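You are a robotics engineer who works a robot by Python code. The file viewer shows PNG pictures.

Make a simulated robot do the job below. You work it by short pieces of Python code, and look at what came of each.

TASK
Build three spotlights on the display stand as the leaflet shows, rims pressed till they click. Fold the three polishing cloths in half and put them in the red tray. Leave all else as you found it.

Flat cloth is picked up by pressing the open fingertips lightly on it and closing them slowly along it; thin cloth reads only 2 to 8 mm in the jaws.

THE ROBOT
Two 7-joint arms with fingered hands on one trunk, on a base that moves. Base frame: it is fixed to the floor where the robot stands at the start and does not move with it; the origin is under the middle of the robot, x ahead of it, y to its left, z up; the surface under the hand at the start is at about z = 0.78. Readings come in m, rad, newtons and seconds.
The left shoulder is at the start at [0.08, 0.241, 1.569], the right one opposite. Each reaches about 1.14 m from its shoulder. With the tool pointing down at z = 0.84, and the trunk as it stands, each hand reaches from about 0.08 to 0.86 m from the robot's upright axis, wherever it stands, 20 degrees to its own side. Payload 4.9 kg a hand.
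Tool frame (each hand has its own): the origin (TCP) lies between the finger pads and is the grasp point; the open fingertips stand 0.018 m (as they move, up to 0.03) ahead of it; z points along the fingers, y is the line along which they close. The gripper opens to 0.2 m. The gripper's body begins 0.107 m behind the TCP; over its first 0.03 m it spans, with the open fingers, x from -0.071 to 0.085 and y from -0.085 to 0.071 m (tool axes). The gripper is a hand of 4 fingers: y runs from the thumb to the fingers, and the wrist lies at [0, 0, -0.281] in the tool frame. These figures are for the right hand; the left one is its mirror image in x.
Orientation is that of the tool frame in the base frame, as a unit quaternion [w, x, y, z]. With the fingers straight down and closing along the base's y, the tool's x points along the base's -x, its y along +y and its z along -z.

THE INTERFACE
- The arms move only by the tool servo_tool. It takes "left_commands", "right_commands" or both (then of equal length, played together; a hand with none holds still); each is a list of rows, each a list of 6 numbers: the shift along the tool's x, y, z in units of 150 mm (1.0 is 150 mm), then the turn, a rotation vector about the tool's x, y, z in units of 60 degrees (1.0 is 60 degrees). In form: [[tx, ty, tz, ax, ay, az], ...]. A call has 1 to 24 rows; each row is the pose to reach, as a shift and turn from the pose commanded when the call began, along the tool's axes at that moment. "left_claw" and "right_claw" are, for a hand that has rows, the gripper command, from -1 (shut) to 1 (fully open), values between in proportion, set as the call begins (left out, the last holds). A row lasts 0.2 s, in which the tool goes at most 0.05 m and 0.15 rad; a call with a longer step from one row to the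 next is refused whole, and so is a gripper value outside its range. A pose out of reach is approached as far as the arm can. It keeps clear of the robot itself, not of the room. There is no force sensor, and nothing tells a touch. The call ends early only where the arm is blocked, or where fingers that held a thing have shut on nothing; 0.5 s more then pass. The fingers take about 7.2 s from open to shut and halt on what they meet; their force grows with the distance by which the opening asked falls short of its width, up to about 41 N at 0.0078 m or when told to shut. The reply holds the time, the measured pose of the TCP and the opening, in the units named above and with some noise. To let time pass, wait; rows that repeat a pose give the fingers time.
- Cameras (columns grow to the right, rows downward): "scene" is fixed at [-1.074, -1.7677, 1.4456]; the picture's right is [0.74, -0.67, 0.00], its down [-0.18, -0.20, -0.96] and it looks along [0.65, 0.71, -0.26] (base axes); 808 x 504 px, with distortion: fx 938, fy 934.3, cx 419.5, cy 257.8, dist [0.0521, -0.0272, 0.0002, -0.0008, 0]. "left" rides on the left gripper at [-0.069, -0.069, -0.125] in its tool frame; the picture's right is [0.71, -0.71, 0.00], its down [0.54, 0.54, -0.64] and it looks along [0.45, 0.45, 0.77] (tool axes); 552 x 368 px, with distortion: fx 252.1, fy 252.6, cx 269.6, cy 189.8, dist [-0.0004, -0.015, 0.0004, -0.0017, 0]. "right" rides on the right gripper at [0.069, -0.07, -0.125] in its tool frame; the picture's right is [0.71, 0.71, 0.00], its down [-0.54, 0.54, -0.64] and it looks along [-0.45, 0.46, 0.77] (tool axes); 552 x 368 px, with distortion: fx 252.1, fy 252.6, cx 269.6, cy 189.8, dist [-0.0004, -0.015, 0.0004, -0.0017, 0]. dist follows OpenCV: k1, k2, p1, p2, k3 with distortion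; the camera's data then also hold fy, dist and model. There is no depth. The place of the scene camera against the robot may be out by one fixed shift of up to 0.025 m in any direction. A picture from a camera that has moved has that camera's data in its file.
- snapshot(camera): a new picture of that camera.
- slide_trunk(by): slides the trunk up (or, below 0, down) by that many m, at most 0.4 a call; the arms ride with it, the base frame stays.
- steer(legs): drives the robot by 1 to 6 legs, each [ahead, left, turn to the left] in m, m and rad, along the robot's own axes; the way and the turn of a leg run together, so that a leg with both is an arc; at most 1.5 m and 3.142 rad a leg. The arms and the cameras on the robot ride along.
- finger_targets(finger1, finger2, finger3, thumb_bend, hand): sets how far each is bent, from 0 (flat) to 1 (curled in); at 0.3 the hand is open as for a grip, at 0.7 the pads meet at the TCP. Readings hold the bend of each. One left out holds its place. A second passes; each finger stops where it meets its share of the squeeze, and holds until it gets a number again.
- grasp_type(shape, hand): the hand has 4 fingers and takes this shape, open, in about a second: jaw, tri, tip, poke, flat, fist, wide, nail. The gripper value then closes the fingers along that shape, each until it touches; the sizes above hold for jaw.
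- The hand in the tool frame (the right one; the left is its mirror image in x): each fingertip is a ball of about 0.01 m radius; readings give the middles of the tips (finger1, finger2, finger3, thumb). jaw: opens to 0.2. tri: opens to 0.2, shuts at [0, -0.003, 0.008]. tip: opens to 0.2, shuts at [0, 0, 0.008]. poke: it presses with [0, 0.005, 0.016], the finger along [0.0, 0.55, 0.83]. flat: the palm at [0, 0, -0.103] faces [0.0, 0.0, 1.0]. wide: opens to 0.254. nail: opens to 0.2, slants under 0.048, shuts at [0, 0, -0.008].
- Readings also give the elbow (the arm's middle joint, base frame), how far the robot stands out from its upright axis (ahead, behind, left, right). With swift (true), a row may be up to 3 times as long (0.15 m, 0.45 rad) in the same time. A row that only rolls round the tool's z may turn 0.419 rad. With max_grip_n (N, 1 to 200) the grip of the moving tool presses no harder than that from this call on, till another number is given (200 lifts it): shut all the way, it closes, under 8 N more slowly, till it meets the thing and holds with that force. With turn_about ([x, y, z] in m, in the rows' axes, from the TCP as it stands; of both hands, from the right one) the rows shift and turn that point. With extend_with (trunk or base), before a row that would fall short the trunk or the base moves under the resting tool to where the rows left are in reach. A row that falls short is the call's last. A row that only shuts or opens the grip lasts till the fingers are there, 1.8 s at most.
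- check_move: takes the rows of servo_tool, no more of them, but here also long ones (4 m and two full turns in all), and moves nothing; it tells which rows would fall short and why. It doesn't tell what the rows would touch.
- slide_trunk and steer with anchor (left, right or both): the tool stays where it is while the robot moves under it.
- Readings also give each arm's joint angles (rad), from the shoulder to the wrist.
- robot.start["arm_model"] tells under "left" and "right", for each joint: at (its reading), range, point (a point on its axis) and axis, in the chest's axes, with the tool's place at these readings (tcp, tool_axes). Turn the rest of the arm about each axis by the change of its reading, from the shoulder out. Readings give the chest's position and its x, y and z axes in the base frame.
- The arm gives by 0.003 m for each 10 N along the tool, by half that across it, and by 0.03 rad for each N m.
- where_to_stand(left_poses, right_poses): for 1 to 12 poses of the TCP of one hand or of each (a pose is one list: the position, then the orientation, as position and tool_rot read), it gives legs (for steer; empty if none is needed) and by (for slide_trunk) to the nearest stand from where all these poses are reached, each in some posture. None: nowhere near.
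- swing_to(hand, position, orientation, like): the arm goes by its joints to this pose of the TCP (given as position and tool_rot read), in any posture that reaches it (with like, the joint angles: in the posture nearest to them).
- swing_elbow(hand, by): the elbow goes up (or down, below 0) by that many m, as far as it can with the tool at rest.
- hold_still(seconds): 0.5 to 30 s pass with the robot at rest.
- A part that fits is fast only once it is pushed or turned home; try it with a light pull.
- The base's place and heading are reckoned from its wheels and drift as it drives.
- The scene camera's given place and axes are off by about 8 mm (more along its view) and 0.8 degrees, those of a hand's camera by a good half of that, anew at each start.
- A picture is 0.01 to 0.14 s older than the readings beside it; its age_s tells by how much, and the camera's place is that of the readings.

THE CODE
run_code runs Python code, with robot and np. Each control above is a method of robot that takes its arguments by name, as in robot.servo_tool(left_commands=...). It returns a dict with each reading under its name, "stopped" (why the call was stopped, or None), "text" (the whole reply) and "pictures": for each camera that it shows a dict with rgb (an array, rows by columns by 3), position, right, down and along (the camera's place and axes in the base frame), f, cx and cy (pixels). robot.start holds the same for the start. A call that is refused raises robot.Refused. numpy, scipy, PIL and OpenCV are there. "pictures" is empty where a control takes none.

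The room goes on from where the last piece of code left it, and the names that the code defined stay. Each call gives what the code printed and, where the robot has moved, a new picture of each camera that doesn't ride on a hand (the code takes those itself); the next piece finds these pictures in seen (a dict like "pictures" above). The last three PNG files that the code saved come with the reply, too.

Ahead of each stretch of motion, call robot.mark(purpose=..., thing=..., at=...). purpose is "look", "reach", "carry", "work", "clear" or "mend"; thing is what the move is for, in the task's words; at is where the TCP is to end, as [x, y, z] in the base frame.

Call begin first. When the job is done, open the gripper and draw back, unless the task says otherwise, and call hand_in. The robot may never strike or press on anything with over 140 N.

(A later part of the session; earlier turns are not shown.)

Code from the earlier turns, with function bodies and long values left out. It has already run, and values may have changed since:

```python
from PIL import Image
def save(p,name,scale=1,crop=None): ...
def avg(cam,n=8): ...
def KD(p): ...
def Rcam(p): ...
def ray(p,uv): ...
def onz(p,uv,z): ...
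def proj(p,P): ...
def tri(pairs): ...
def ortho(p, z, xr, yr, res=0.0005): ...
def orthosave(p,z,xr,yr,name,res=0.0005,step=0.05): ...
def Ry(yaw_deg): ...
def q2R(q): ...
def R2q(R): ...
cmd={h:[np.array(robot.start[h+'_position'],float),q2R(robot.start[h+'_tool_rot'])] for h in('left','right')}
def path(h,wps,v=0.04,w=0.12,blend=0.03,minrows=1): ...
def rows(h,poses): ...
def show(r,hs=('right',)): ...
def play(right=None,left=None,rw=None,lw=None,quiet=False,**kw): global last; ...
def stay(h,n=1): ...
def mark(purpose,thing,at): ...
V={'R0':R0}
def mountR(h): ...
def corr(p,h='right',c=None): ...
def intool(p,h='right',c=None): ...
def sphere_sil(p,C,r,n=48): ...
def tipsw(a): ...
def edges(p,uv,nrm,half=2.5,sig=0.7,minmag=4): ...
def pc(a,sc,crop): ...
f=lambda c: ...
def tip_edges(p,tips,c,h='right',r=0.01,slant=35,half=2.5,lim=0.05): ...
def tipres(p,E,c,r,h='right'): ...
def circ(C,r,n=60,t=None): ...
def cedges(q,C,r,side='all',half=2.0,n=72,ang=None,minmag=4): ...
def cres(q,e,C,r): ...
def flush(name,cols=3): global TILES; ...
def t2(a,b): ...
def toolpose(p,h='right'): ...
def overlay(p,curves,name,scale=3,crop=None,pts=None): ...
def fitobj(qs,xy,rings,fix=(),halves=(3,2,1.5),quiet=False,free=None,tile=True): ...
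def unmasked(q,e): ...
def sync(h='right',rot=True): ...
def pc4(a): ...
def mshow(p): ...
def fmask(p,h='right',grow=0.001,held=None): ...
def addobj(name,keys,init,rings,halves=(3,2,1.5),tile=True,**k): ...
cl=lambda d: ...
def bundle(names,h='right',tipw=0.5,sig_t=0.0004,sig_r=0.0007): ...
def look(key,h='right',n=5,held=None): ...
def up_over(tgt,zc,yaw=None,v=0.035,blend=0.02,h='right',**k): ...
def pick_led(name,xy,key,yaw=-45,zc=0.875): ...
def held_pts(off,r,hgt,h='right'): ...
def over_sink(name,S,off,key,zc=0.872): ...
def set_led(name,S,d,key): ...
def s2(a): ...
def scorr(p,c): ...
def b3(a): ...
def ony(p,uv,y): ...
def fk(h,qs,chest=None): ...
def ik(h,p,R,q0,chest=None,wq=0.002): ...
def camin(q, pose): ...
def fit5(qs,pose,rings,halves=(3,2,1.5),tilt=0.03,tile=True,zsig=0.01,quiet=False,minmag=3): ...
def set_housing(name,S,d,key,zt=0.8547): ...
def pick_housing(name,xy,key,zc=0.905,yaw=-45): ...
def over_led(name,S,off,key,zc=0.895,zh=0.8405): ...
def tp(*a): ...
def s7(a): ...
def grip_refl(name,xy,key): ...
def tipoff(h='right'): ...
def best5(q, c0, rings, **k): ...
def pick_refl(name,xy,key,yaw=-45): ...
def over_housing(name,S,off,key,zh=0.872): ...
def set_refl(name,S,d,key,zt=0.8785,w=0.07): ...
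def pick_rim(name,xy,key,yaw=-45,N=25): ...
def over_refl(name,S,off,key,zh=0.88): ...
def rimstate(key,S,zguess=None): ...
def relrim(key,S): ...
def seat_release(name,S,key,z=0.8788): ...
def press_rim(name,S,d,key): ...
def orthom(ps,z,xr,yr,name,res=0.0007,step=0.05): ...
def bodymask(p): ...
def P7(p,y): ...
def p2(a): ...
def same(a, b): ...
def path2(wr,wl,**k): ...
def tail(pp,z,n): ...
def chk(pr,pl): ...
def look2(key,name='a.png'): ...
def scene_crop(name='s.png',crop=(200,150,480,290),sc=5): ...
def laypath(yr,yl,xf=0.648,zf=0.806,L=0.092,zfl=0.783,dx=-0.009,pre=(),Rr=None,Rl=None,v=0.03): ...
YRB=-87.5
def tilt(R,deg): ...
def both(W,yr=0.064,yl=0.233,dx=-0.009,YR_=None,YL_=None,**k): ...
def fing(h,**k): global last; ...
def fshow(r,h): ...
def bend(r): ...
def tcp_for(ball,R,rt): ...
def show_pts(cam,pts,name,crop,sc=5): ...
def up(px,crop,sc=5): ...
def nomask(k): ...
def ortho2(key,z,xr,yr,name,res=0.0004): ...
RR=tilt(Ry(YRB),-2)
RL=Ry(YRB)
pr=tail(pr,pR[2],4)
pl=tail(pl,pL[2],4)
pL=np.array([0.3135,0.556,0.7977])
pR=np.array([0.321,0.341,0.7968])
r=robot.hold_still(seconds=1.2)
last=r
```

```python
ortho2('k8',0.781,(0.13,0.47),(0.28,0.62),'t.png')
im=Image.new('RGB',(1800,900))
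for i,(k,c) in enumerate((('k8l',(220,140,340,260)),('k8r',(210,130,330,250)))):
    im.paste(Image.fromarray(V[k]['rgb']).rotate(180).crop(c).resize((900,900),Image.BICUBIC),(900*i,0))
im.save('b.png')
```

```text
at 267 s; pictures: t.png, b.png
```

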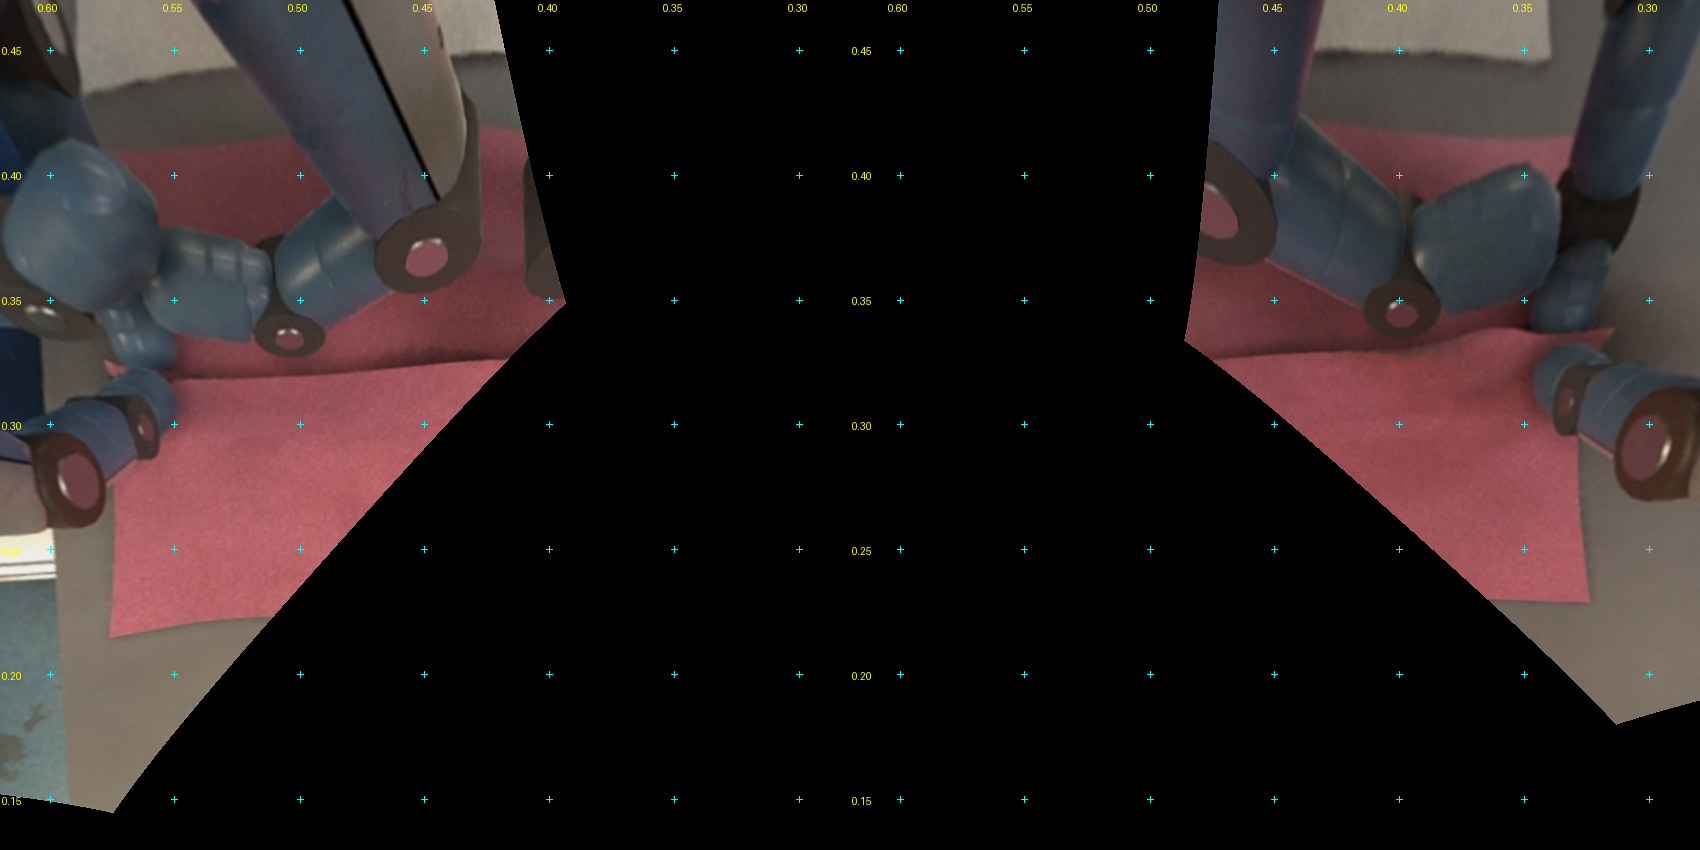

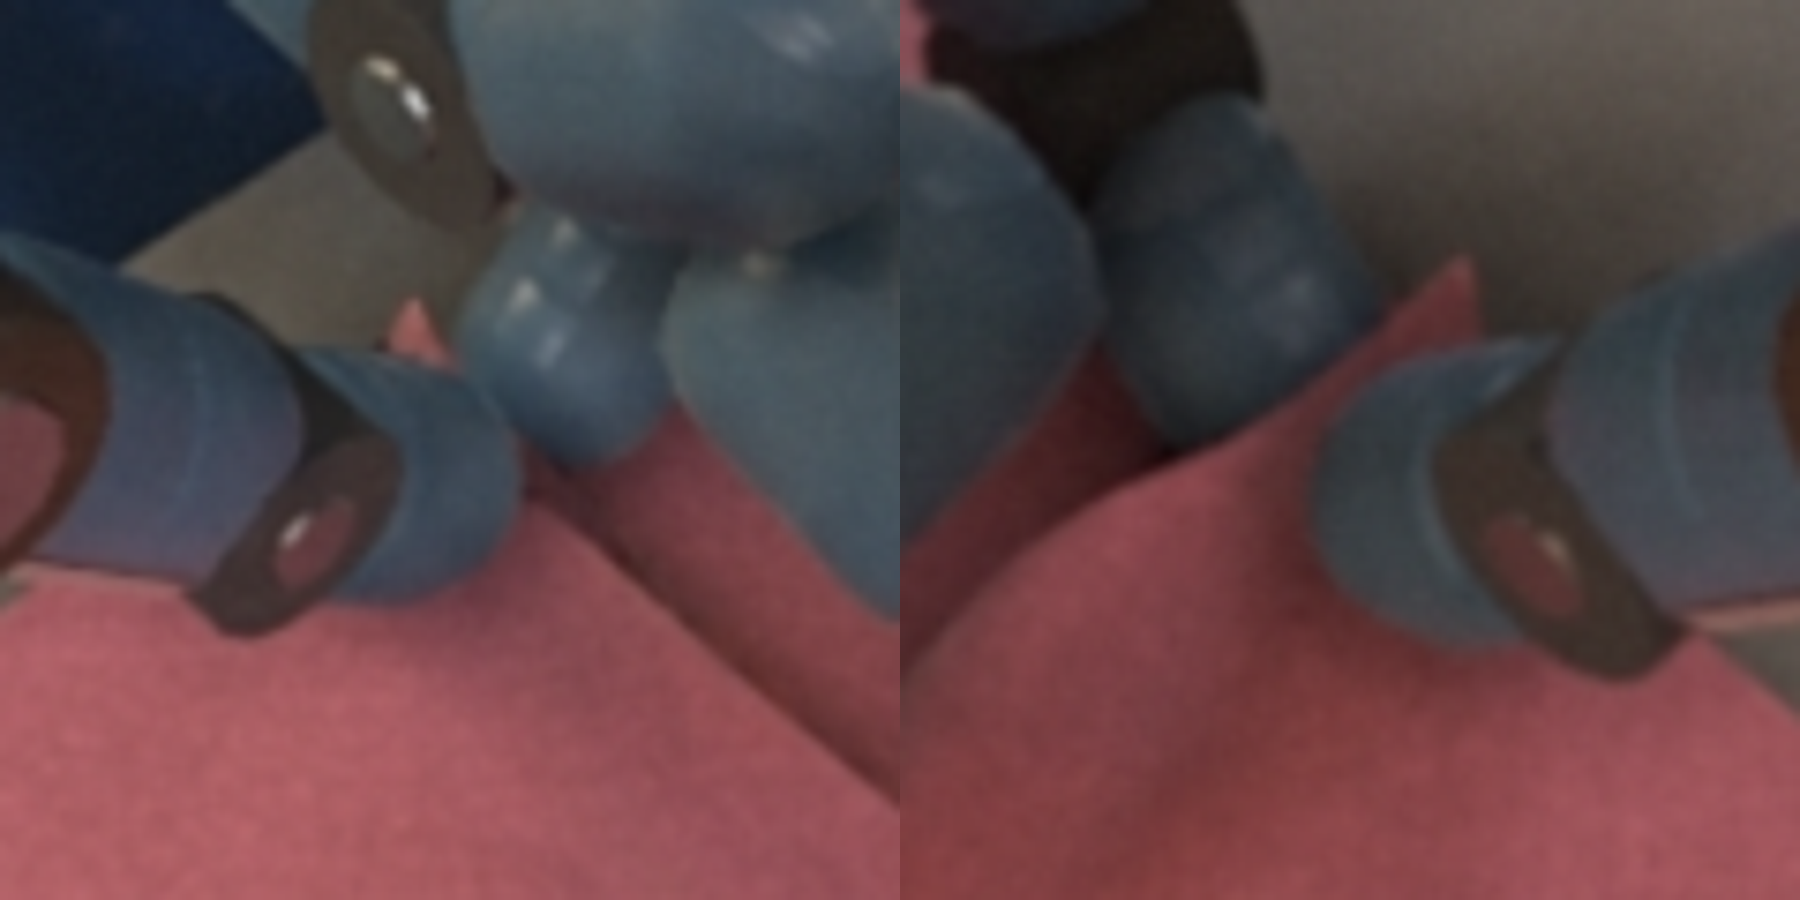

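```python
mark('carry','pink polishing cloth',[0.335,0.325,0.945])
fing('right',finger3=1.0)
pr,pl=path2([(pR+[0,-0.002,0.08],Ry(YRB)),(pR+[0.015,-0.015,0.148],None)],[(pL+[0,-0.003,0.08],Ry(YRB)),(pL+[0.013,-0.016,0.148],None)],v=0.018)
chk(pr,pl)
play(right=pr,left=pl)
a,b=look2('k9','a.png')
sc=scene_crop('s.png',(195,100,345,250),7)
```

```text
right t 268.5 None bend [0.75, 0.69, 0.8, 0.7] tips [[0.0337, 0.0006, -0.0388], [-0.0003, 0.0128, 0.0081], [-0.0167, 0.0002, -0.0329], [0.0003, -0.0068, 0.0058]] w 0.0418
every row is in reach
left fingertips at the last pose, as now bent (base frame): [[0.328, 0.506, 0.985], [0.338, 0.54, 0.938], [0.328, 0.514, 1.003], [0.32, 0.54, 0.94]]
right fingertips at the last pose, as now bent (base frame): [[0.333, 0.361, 0.985], [0.348, 0.327, 0.938], [0.336, 0.31, 0.979], [0.328, 0.327, 0.94]]
right t 271.0 pos [0.3349 0.3264 0.9458] err mm [-1.1  0.4  1. ] rot err deg [0.16 0.   0.09] w 0.0413 stop None
   tips [[0.0347, -0.0004, -0.0383], [0.0006, 0.0134, 0.0102], [0.0179, 0.0, -0.0462], [-0.0001, -0.0046, 0.0048]] bend [0.75, 0.67, 0.94, 0.71]
left t 271.0 pos [0.3267 0.5406 0.9458] err mm [0.2 0.6 0.1] rot err deg [-0.16 -0.   -0.07] w 0.0408 stop None
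   tips [[-0.0339, 0.0007, -0.0391], [0.0006, 0.0137, 0.0088], [-0.0258, -0.0002, -0.0568], [0.0001, -0.0049, 0.0052]] bend [0.75, 0.68, 1.0, 0.72]
k9l tcp(pic) [0.3266 0.5407 0.9459] pic-cmd mm [0.1 0.7 0.2] rot-cmd [-0.15  0.04 -0.13]
k9r tcp(pic) [0.3364 0.3258 0.9454] pic-cmd mm [ 0.4 -0.2  0.6] rot-cmd [ 0.13 -0.    0.06]
at 273 s; pictures: scene, a.png, s.png
```

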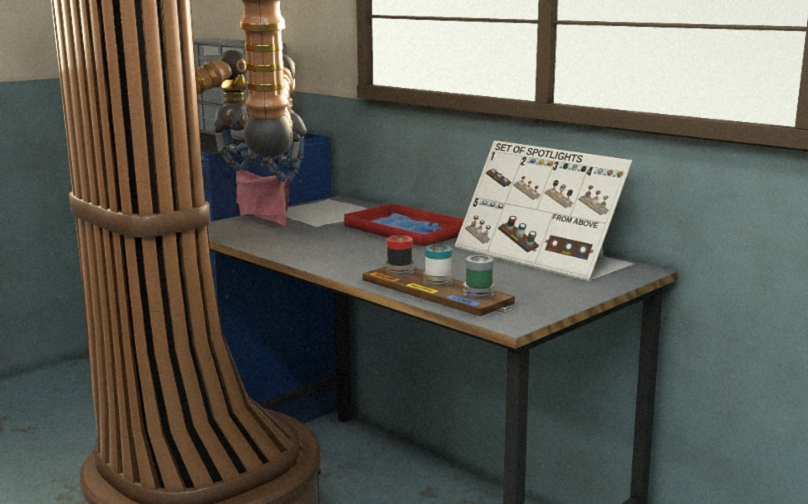

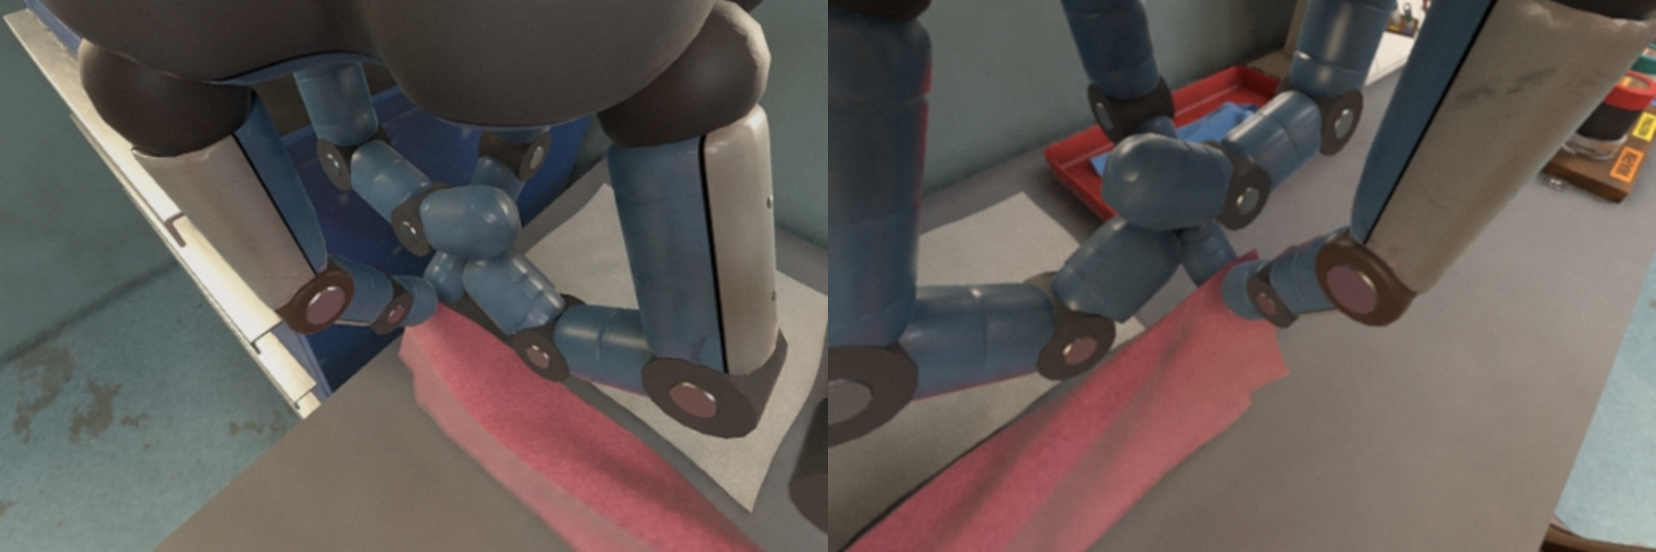

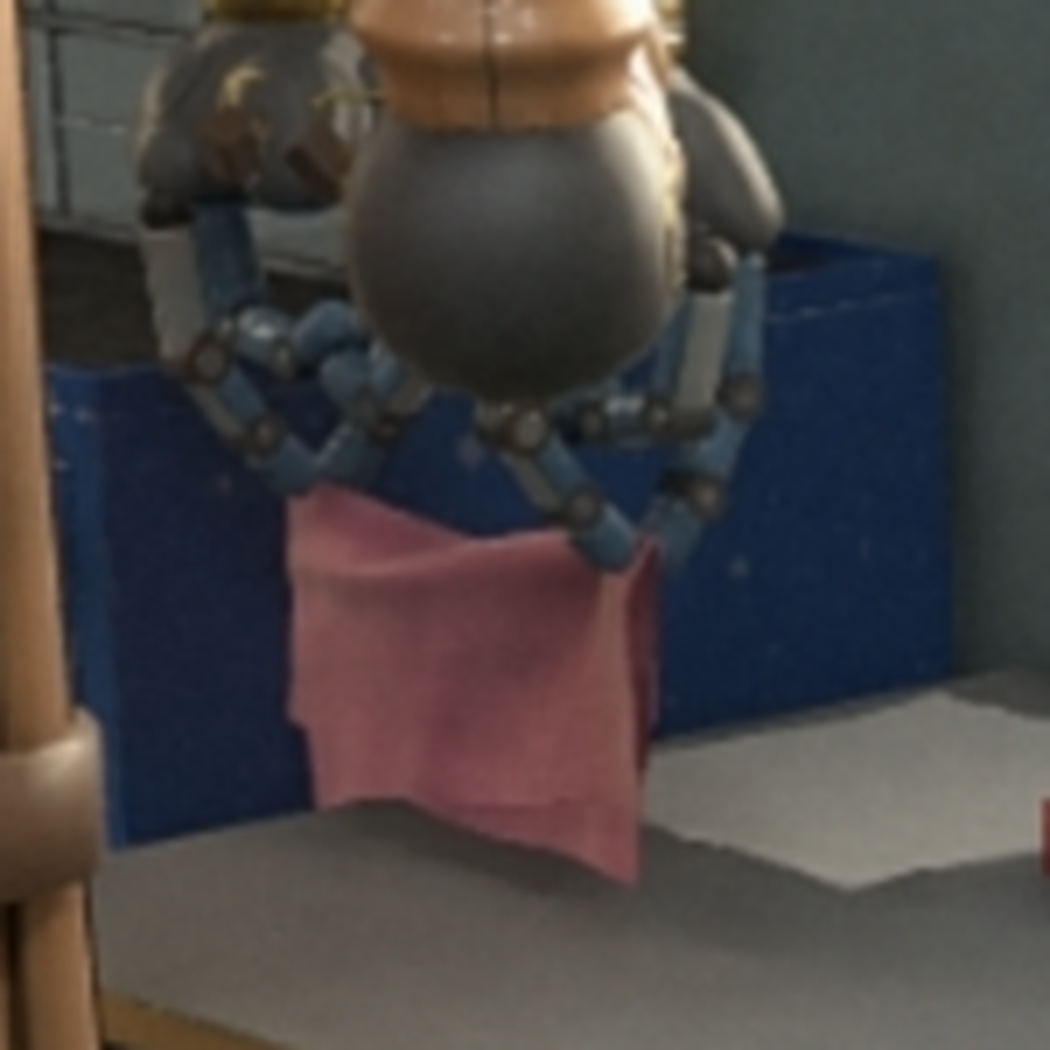

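```python
a=look('k9l','left',6);b=look('k9r','right',6)
CL=(240,170,440,368);CR=(150,140,350,338)
im=Image.new('RGB',(2000,1000))
im.paste(Image.fromarray(a['rgb']).rotate(180).crop(CL).resize((1000,990),Image.BICUBIC),(0,0))
im.paste(Image.fromarray(b['rgb']).rotate(180).crop(CR).resize((1000,990),Image.BICUBIC),(1000,0));im.resize((1900,950)).save('b.png')
sc=scene_crop('s.png',(228,160,300,232),14)
S=lambda p: pc(p,7,(195,100))
U=lambda x,y: np.array([551-(x/1.5-.5),367-(y/1.5-.5)])
print('nearL',tri([(a,U(400,357)),(sc,S((289,717)))]))
print('farL',tri([(a,U(415,402)),(sc,S((318,812)))]))
for n1,p1 in (('a',(1288-828,376)),('b',(1250-828,403))):
  for n2,p2 in (('near',(605,797)),('near2',(640,795)),('far',(636,885))):
    print(n1,n2,tri([(b,U(*p1)),(sc,S(p2))]))
```

```text
k9l tcp(pic) [0.3266 0.5407 0.9459] pic-cmd mm [0.1 0.7 0.2] rot-cmd [-0.15  0.04 -0.14]
k9r tcp(pic) [0.3364 0.3258 0.9454] pic-cmd mm [ 0.4 -0.2  0.6] rot-cmd [ 0.13 -0.    0.06]
nearL (array([0.33022134, 0.56538625, 0.83552636]), [array([-2.1,  0.4]), array([-0.8,  0.1])])
farL (array([0.32672437, 0.54426183, 0.79907988]), [array([-3.1,  0.7]), array([-1.3,  0.1])])
a near (array([0.31731949, 0.3076059 , 0.8494473 ]), [array([-0.7, -3. ]), array([ 0.9, -0.4])])
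a near2 (array([0.32353139, 0.30326645, 0.84729673]), [array([1. , 4.2]), array([-1.3,  0.6])])
a far (array([0.32420287, 0.29659541, 0.81609242]), [array([-1.1, -4.5]), array([ 1.5, -0.7])])
b near (array([0.3267601 , 0.32983821, 0.84208641]), [array([0.6, 2.7]), array([-0.8,  0.3])])
b near2 (array([0.33312873, 0.32594105, 0.84003028]), [array([ 2.1, 10.1]), array([-2.9,  1.2])])
b far (array([0.33525687, 0.32225832, 0.80711372]), [array([0.2, 1.1]), array([-0.4,  0.1])])
at 273 s; pictures: b.png, s.png
```

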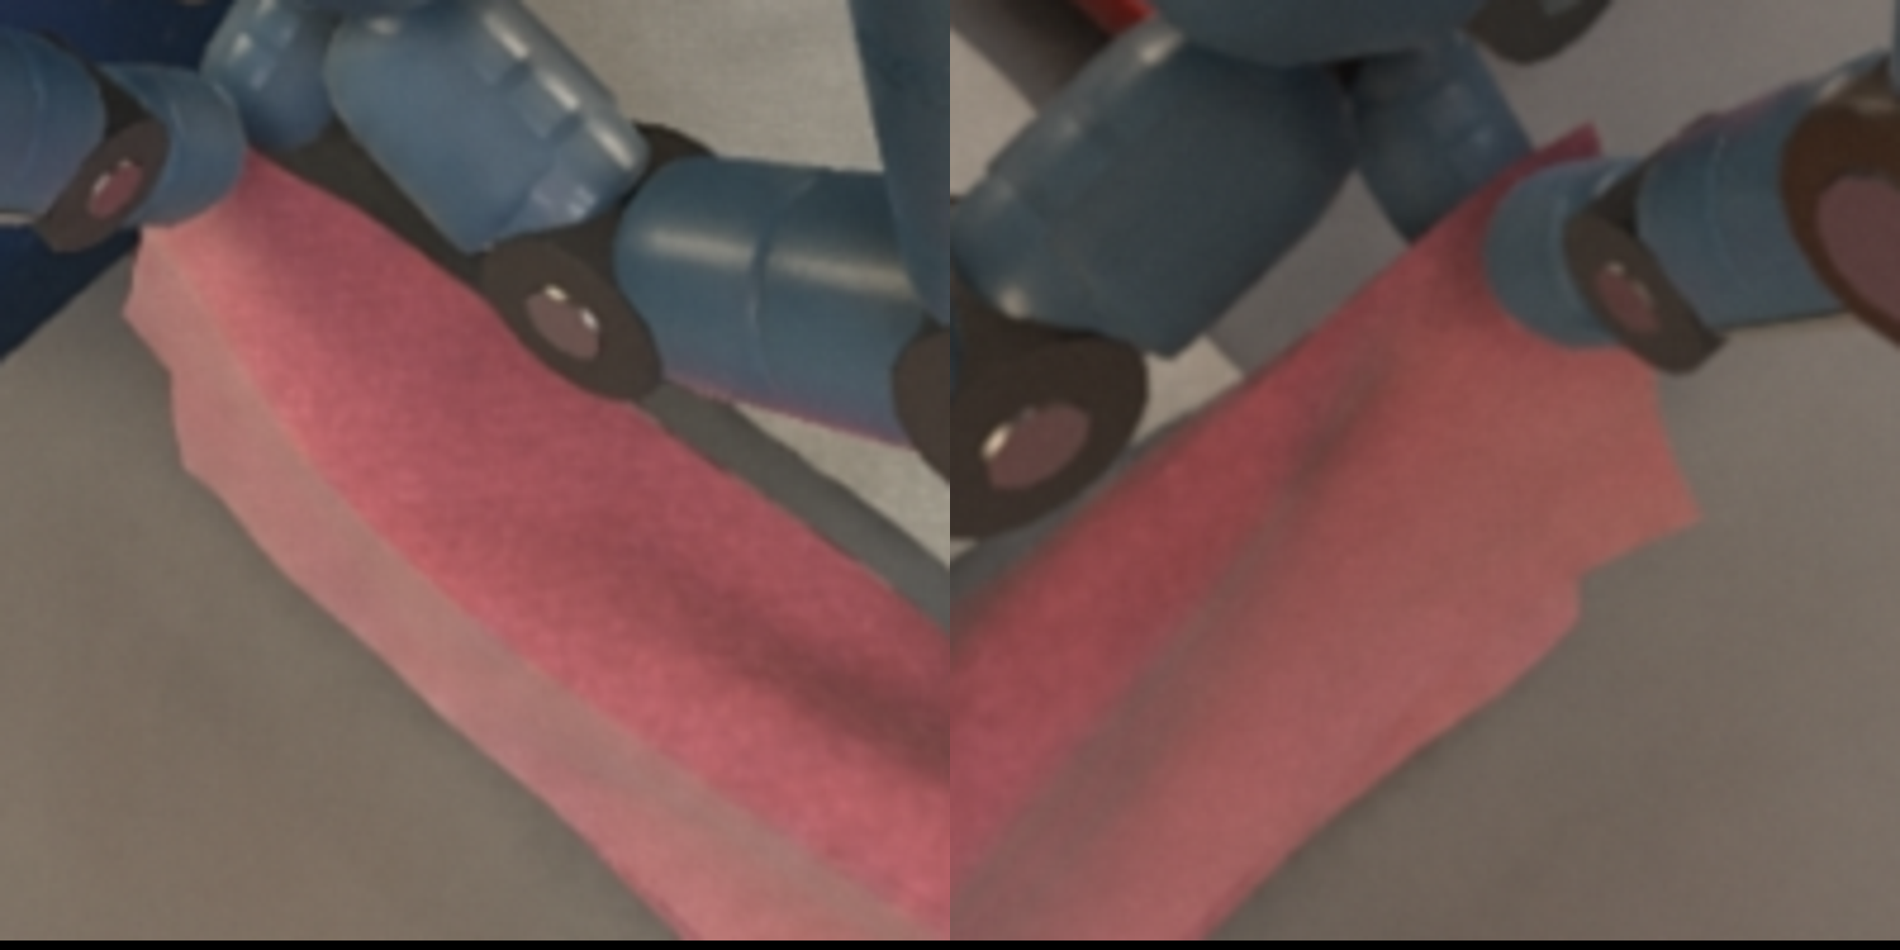

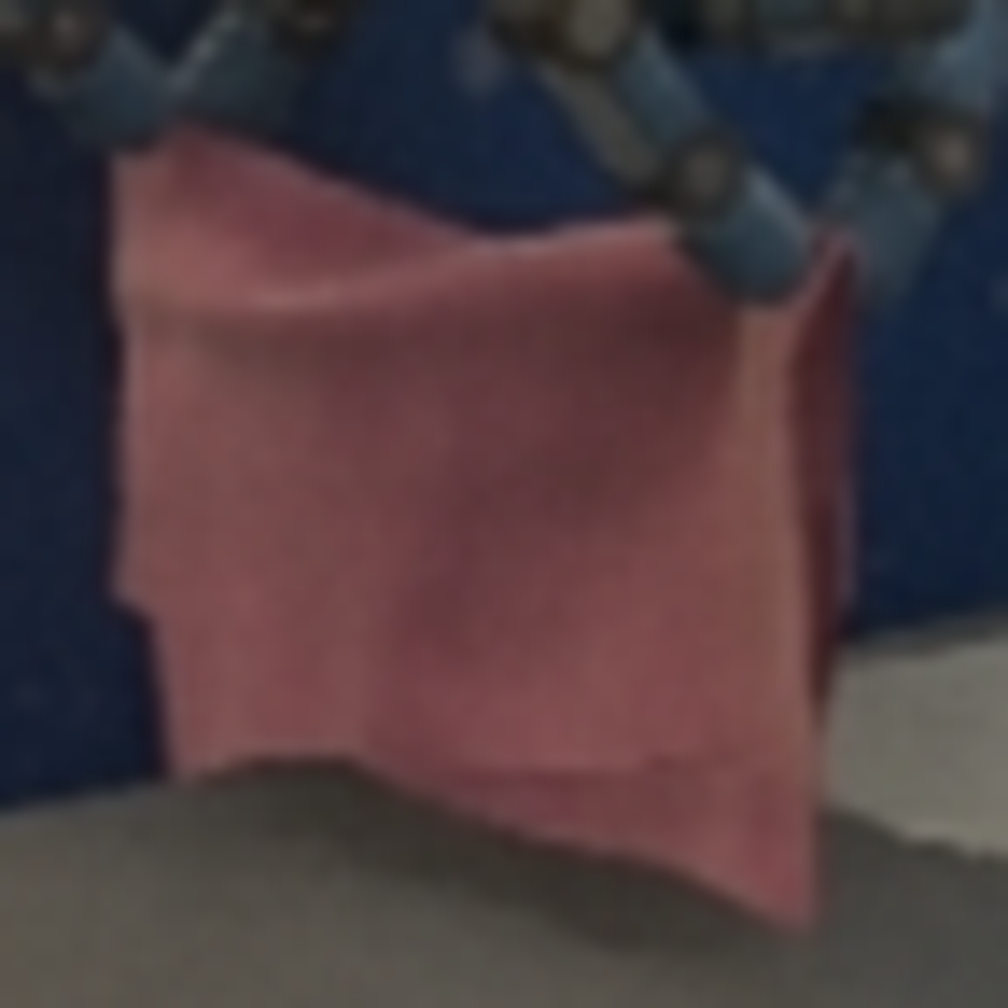

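```python
def duo(W,y=0.147,sep=0.214,**k):
    # W: (x at mid, z, tilt) ; line turned 3 deg with the tray
    R_=lambda t: tilt(Ry(-87.0),t)
    return path2([([x+0.0056,(w[0] if w else y)-sep/2,z],R_(t)) for x,z,t,*w in W],[([x-0.0056,(w[0] if w else y)+sep/2,z+0.001],R_(t)) for x,z,t,*w in W],**k)
W=[(0.44,0.963,0,0.20),(0.50,0.963,0,0.15),(0.549,0.96,0),(0.55,0.93,0)]
pr,pl=duo(W,v=0.025,blend=0.025);print(len(pr));chk(pr,pl)
W2=W+[(0.562,0.912,0),(0.56,0.888,0),(0.60,0.858,4),(0.64,0.822,10),(0.648,0.815,10)]
chk(*duo(W2))
```

```text
18
every row is in reach
left fingertips at the last pose, as now bent (base frame): [[0.546, 0.22, 0.97], [0.559, 0.255, 0.922], [0.546, 0.228, 0.988], [0.54, 0.254, 0.926]]
right fingertips at the last pose, as now bent (base frame): [[0.553, 0.075, 0.97], [0.569, 0.042, 0.921], [0.553, 0.067, 0.988], [0.55, 0.041, 0.926]]
every row is in reach
left fingertips at the last pose, as now bent (base frame): [[0.651, 0.221, 0.854], [0.655, 0.255, 0.805], [0.654, 0.229, 0.872], [0.637, 0.254, 0.812]]
right fingertips at the last pose, as now bent (base frame): [[0.658, 0.075, 0.855], [0.665, 0.042, 0.804], [0.661, 0.067, 0.872], [0.647, 0.041, 0.812]]
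at 273 s; pictures: scene
```

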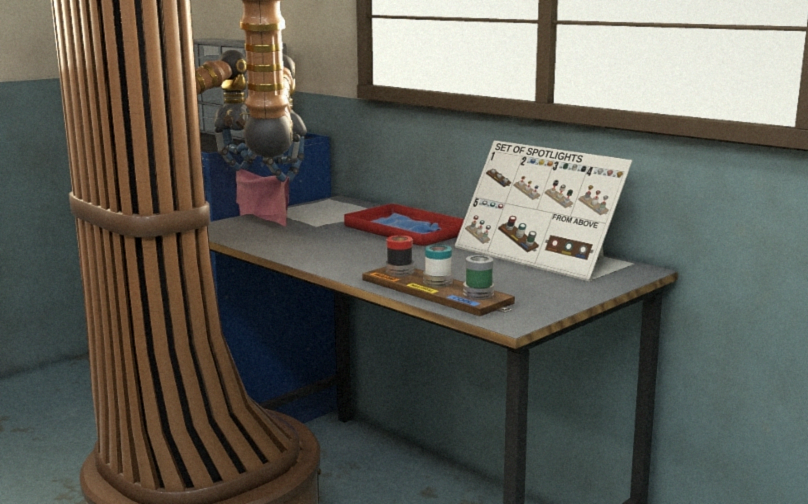

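```python
mark('carry','pink polishing cloth',[0.654,0.04,0.815])
W=[(0.44,0.963,0,0.20),(0.50,0.963,0,0.15),(0.549,0.96,0),(0.55,0.935,0)]
pr,pl=duo(W,v=0.025,blend=0.025)
play(right=pr,left=pl)
a,b=look2('k10','a.png')
sc=scene_crop('s.png',(335,150,475,255),9)
```

```text
right t 277.7 pos [0.5544 0.0403 0.9365] err mm [-1.2  0.3  1.5] rot err deg [0.16 0.   0.08] w 0.0409 stop None
   tips [[0.0339, -0.0003, -0.0394], [0.0006, 0.0134, 0.0102], [0.0259, -0.0004, -0.0569], [-0.0001, -0.0046, 0.0048]] bend [0.75, 0.67, 1.0, 0.71]
left t 277.7 pos [0.5442 0.254  0.9357] err mm [-0.2  0.  -0.3] rot err deg [-0.16 -0.17 -0.08] w 0.0408 stop None
   tips [[-0.0339, 0.0007, -0.0391], [0.0006, 0.0137, 0.0088], [-0.0258, -0.0002, -0.0568], [0.0001, -0.0049, 0.0052]] bend [0.75, 0.68, 1.0, 0.72]
k10l tcp(pic) [0.5435 0.2539 0.9362] pic-cmd mm [-0.9 -0.1  0.2] rot-cmd [ 0.01  0.12 -0.13]
k10r tcp(pic) [0.5556 0.0393 0.9358] pic-cmd mm [-0.  -0.7  0.8] rot-cmd [ 0.12 -0.06  0.1 ]
at 279 s; pictures: scene, a.png, s.png
```

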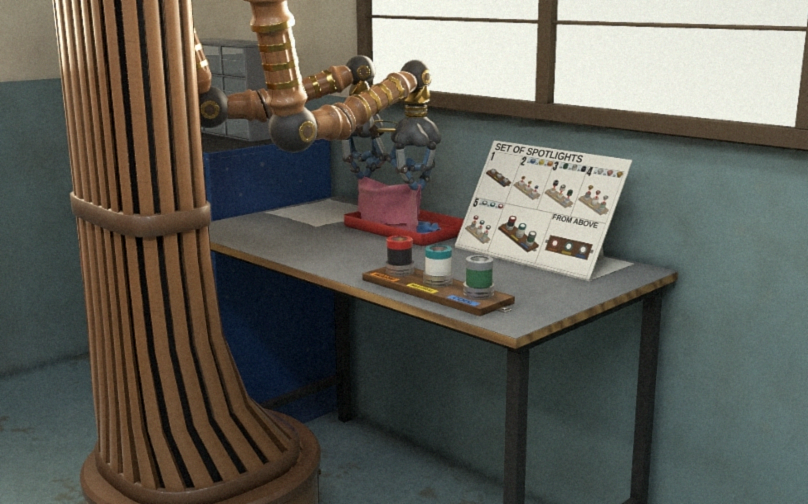

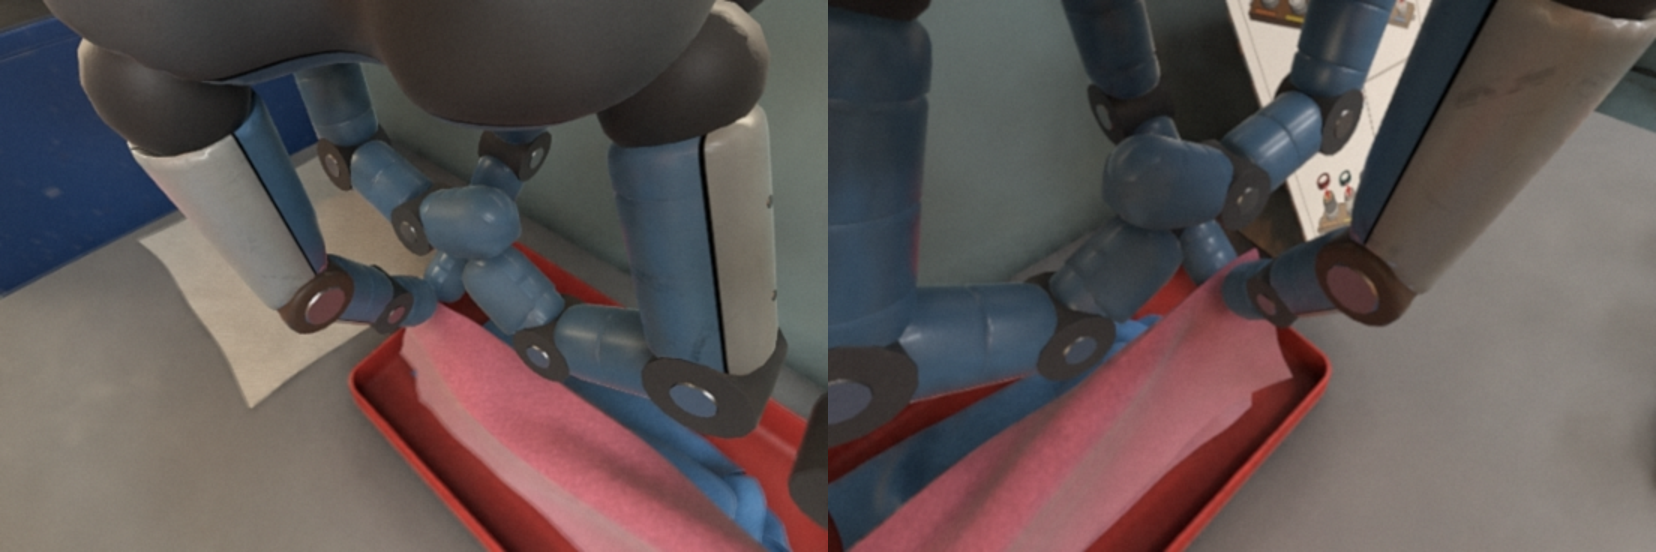

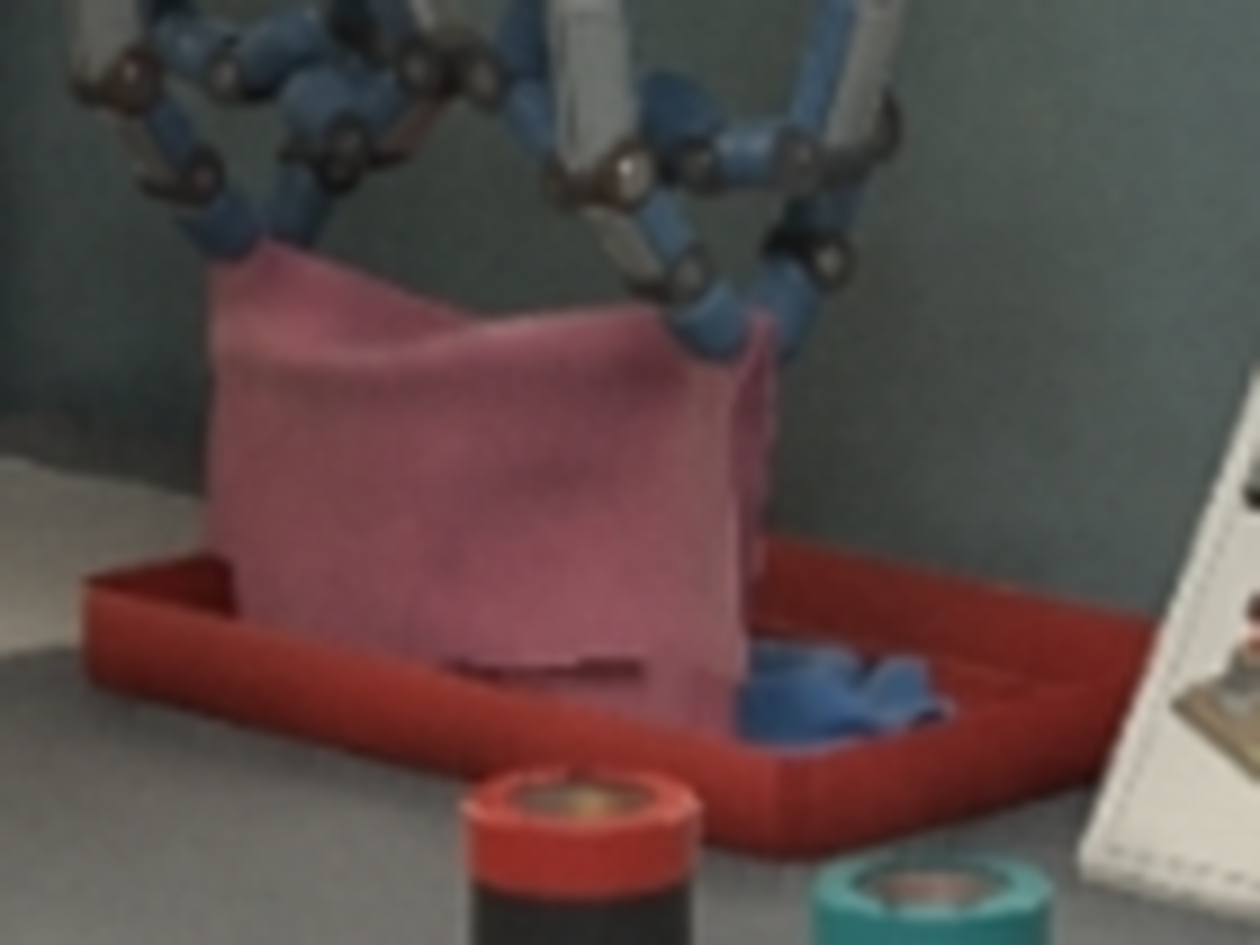

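```python
pr,pl=duo([(0.551,0.924,0),(0.564,0.908,0),(0.563,0.888,0),(0.588,0.864,2)],v=0.012,blend=0.006)
play(right=pr,left=pl,quiet=True)
a,b=look2('k11','a.png')
ortho2('k11',0.786,(0.49,0.72),(-0.03,0.33),'t.png')
sc=scene_crop('s.png',(335,170,475,255),9)
```

```text
k11l tcp(pic) [0.5816 0.2541 0.8649] pic-cmd mm [-0.8  0.1 -0.1] rot-cmd [-0.23 -0.04 -0.11]
k11r tcp(pic) [0.5939 0.0402 0.8646] pic-cmd mm [0.3 0.2 0.6] rot-cmd [-0.08 -0.27  0.13]
at 282 s; pictures: scene, a.png, t.png, s.png
```

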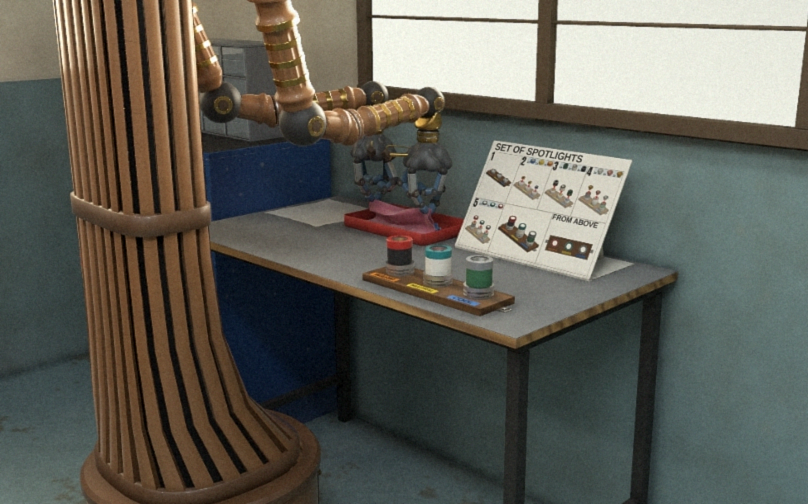

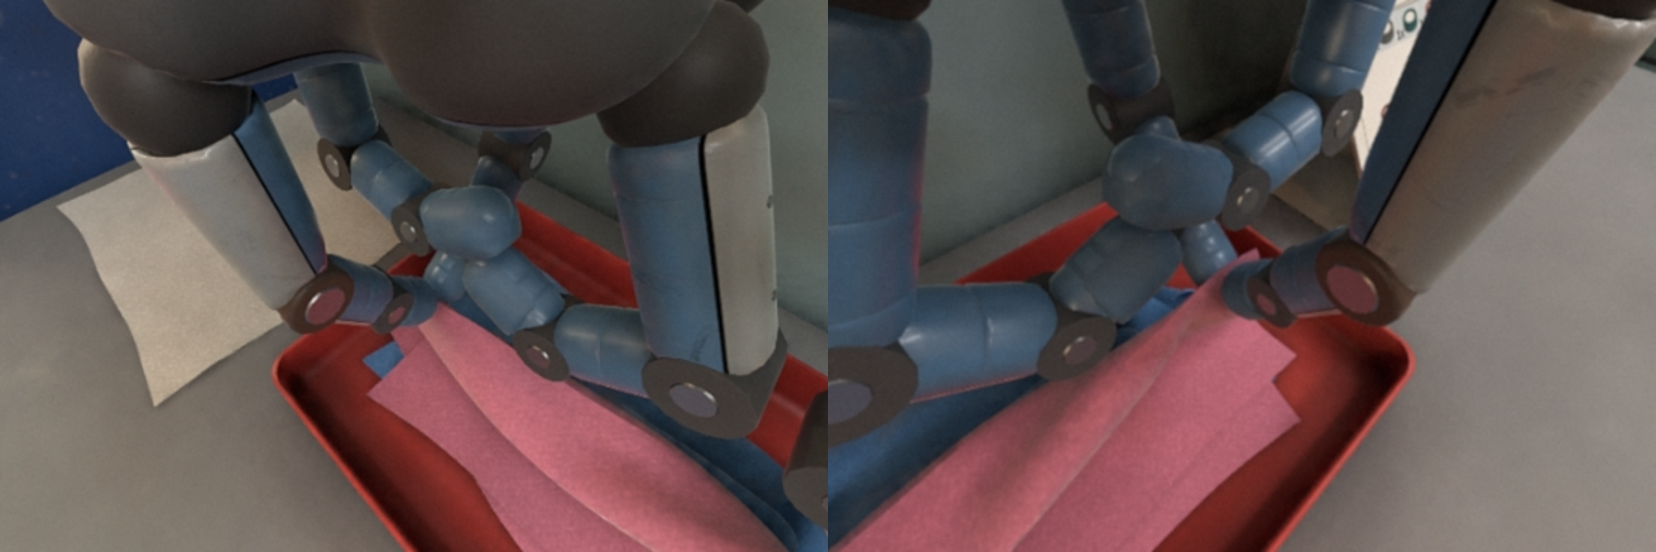

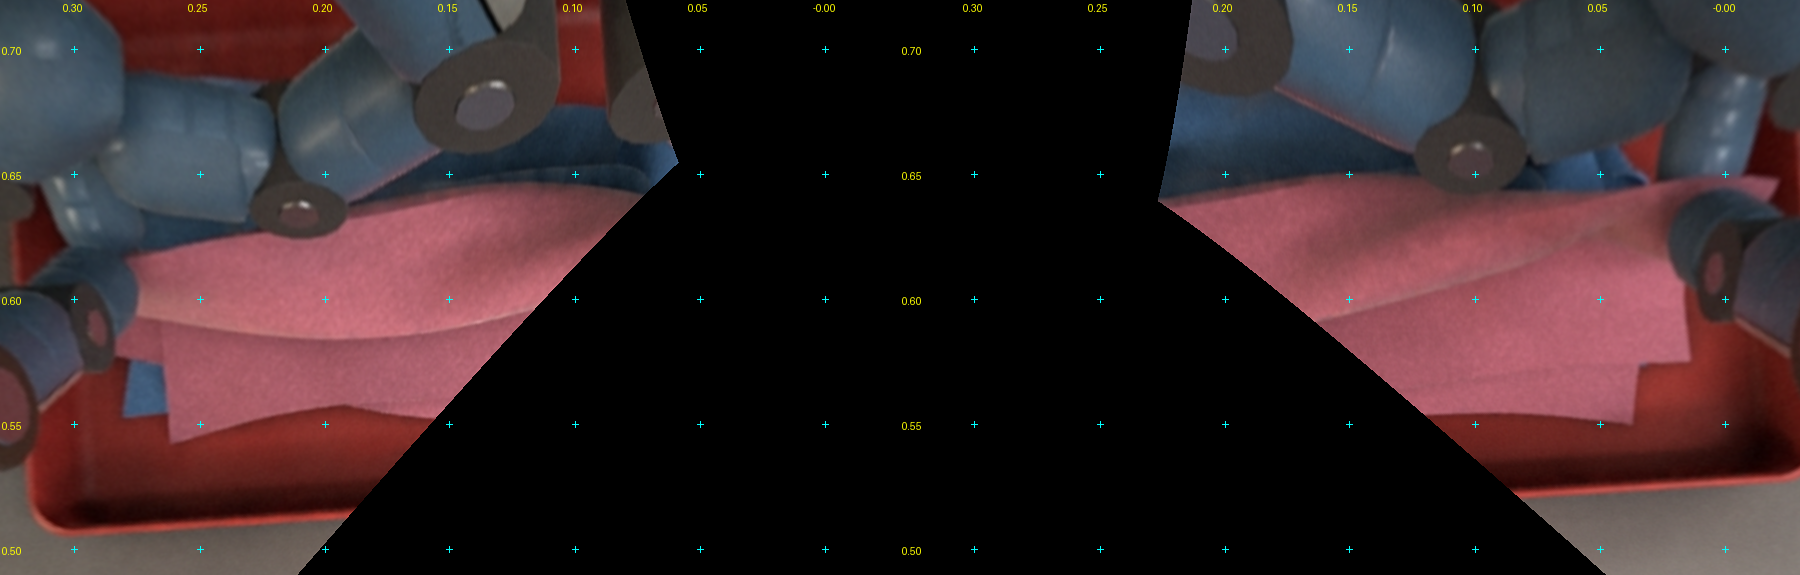

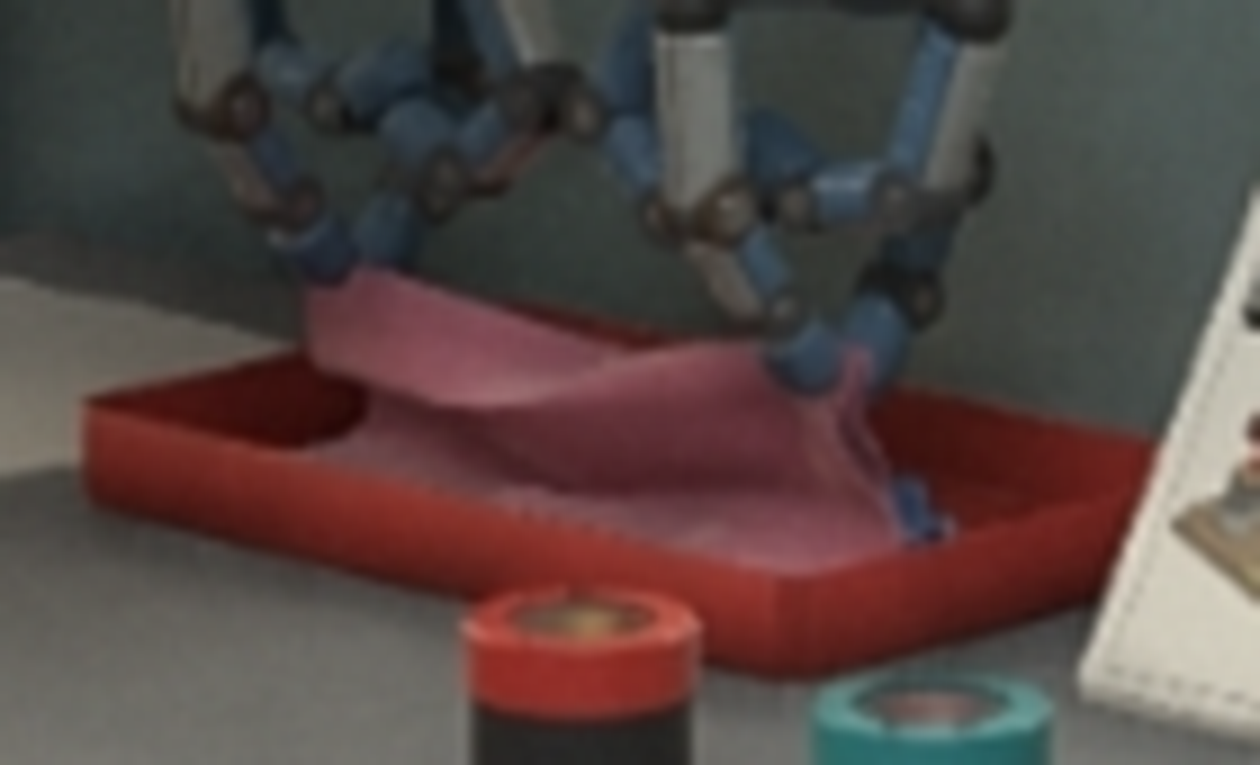

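```python
RT=tilt(Ry(-87.0),6)
pr,pl=path2([([0.632,0.042,0.840],RT),([0.665,0.043,0.826],RT)],[([0.626,0.255,0.841],RT),([0.664,0.256,0.827],RT)],v=0.014,blend=0.01)
chk(pr,pl);play(right=pr,left=pl,quiet=True)
a,b=look2('k12','a.png')
mark('clear','pink polishing cloth',cmd['right'][0])
fing('left',finger2=0.64);fing('right',finger2=0.64)
a,b=look2('k13','b.png')
ortho2('k13',0.787,(0.50,0.73),(-0.03,0.33),'t.png')
```

```text
every row is in reach
left fingertips at the last pose, as now bent (base frame): [[0.67, 0.223, 0.866], [0.677, 0.257, 0.817], [0.672, 0.231, 0.884], [0.659, 0.256, 0.823]]
right fingertips at the last pose, as now bent (base frame): [[0.666, 0.078, 0.866], [0.677, 0.045, 0.816], [0.669, 0.07, 0.884], [0.659, 0.044, 0.823]]
k12l tcp(pic) [0.6636 0.2562 0.8271] pic-cmd mm [-0.4  0.2  0.1] rot-cmd [ 0.08 -0.08 -0.12]
k12r tcp(pic) [0.6649 0.0434 0.8266] pic-cmd mm [-0.1  0.4  0.6] rot-cmd [ 0.16 -0.14  0.12]
left t 284.7 None bend [0.75, 0.64, 1.0, 0.73] tips [[-0.0339, 0.0007, -0.0391], [-0.0005, 0.0251, 0.0082], [-0.0258, -0.0002, -0.0568], [-0.0001, -0.0034, 0.0034]] w 0.0397
right t 285.9 None bend [0.75, 0.64, 1.0, 0.73] tips [[0.0339, -0.0003, -0.0394], [0.0005, 0.0255, 0.0091], [0.0259, -0.0004, -0.0569], [0.0004, -0.0035, 0.0041]] w 0.0398
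k13l tcp(pic) [0.6635 0.2562 0.8269] pic-cmd mm [-0.5  0.2 -0.1] rot-cmd [ 0.09 -0.11 -0.12]
k13r tcp(pic) [0.6651 0.0435 0.8266] pic-cmd mm [0.1 0.5 0.6] rot-cmd [ 0.17 -0.19  0.12]
at 286 s; pictures: scene, a.png, b.png, t.png
```

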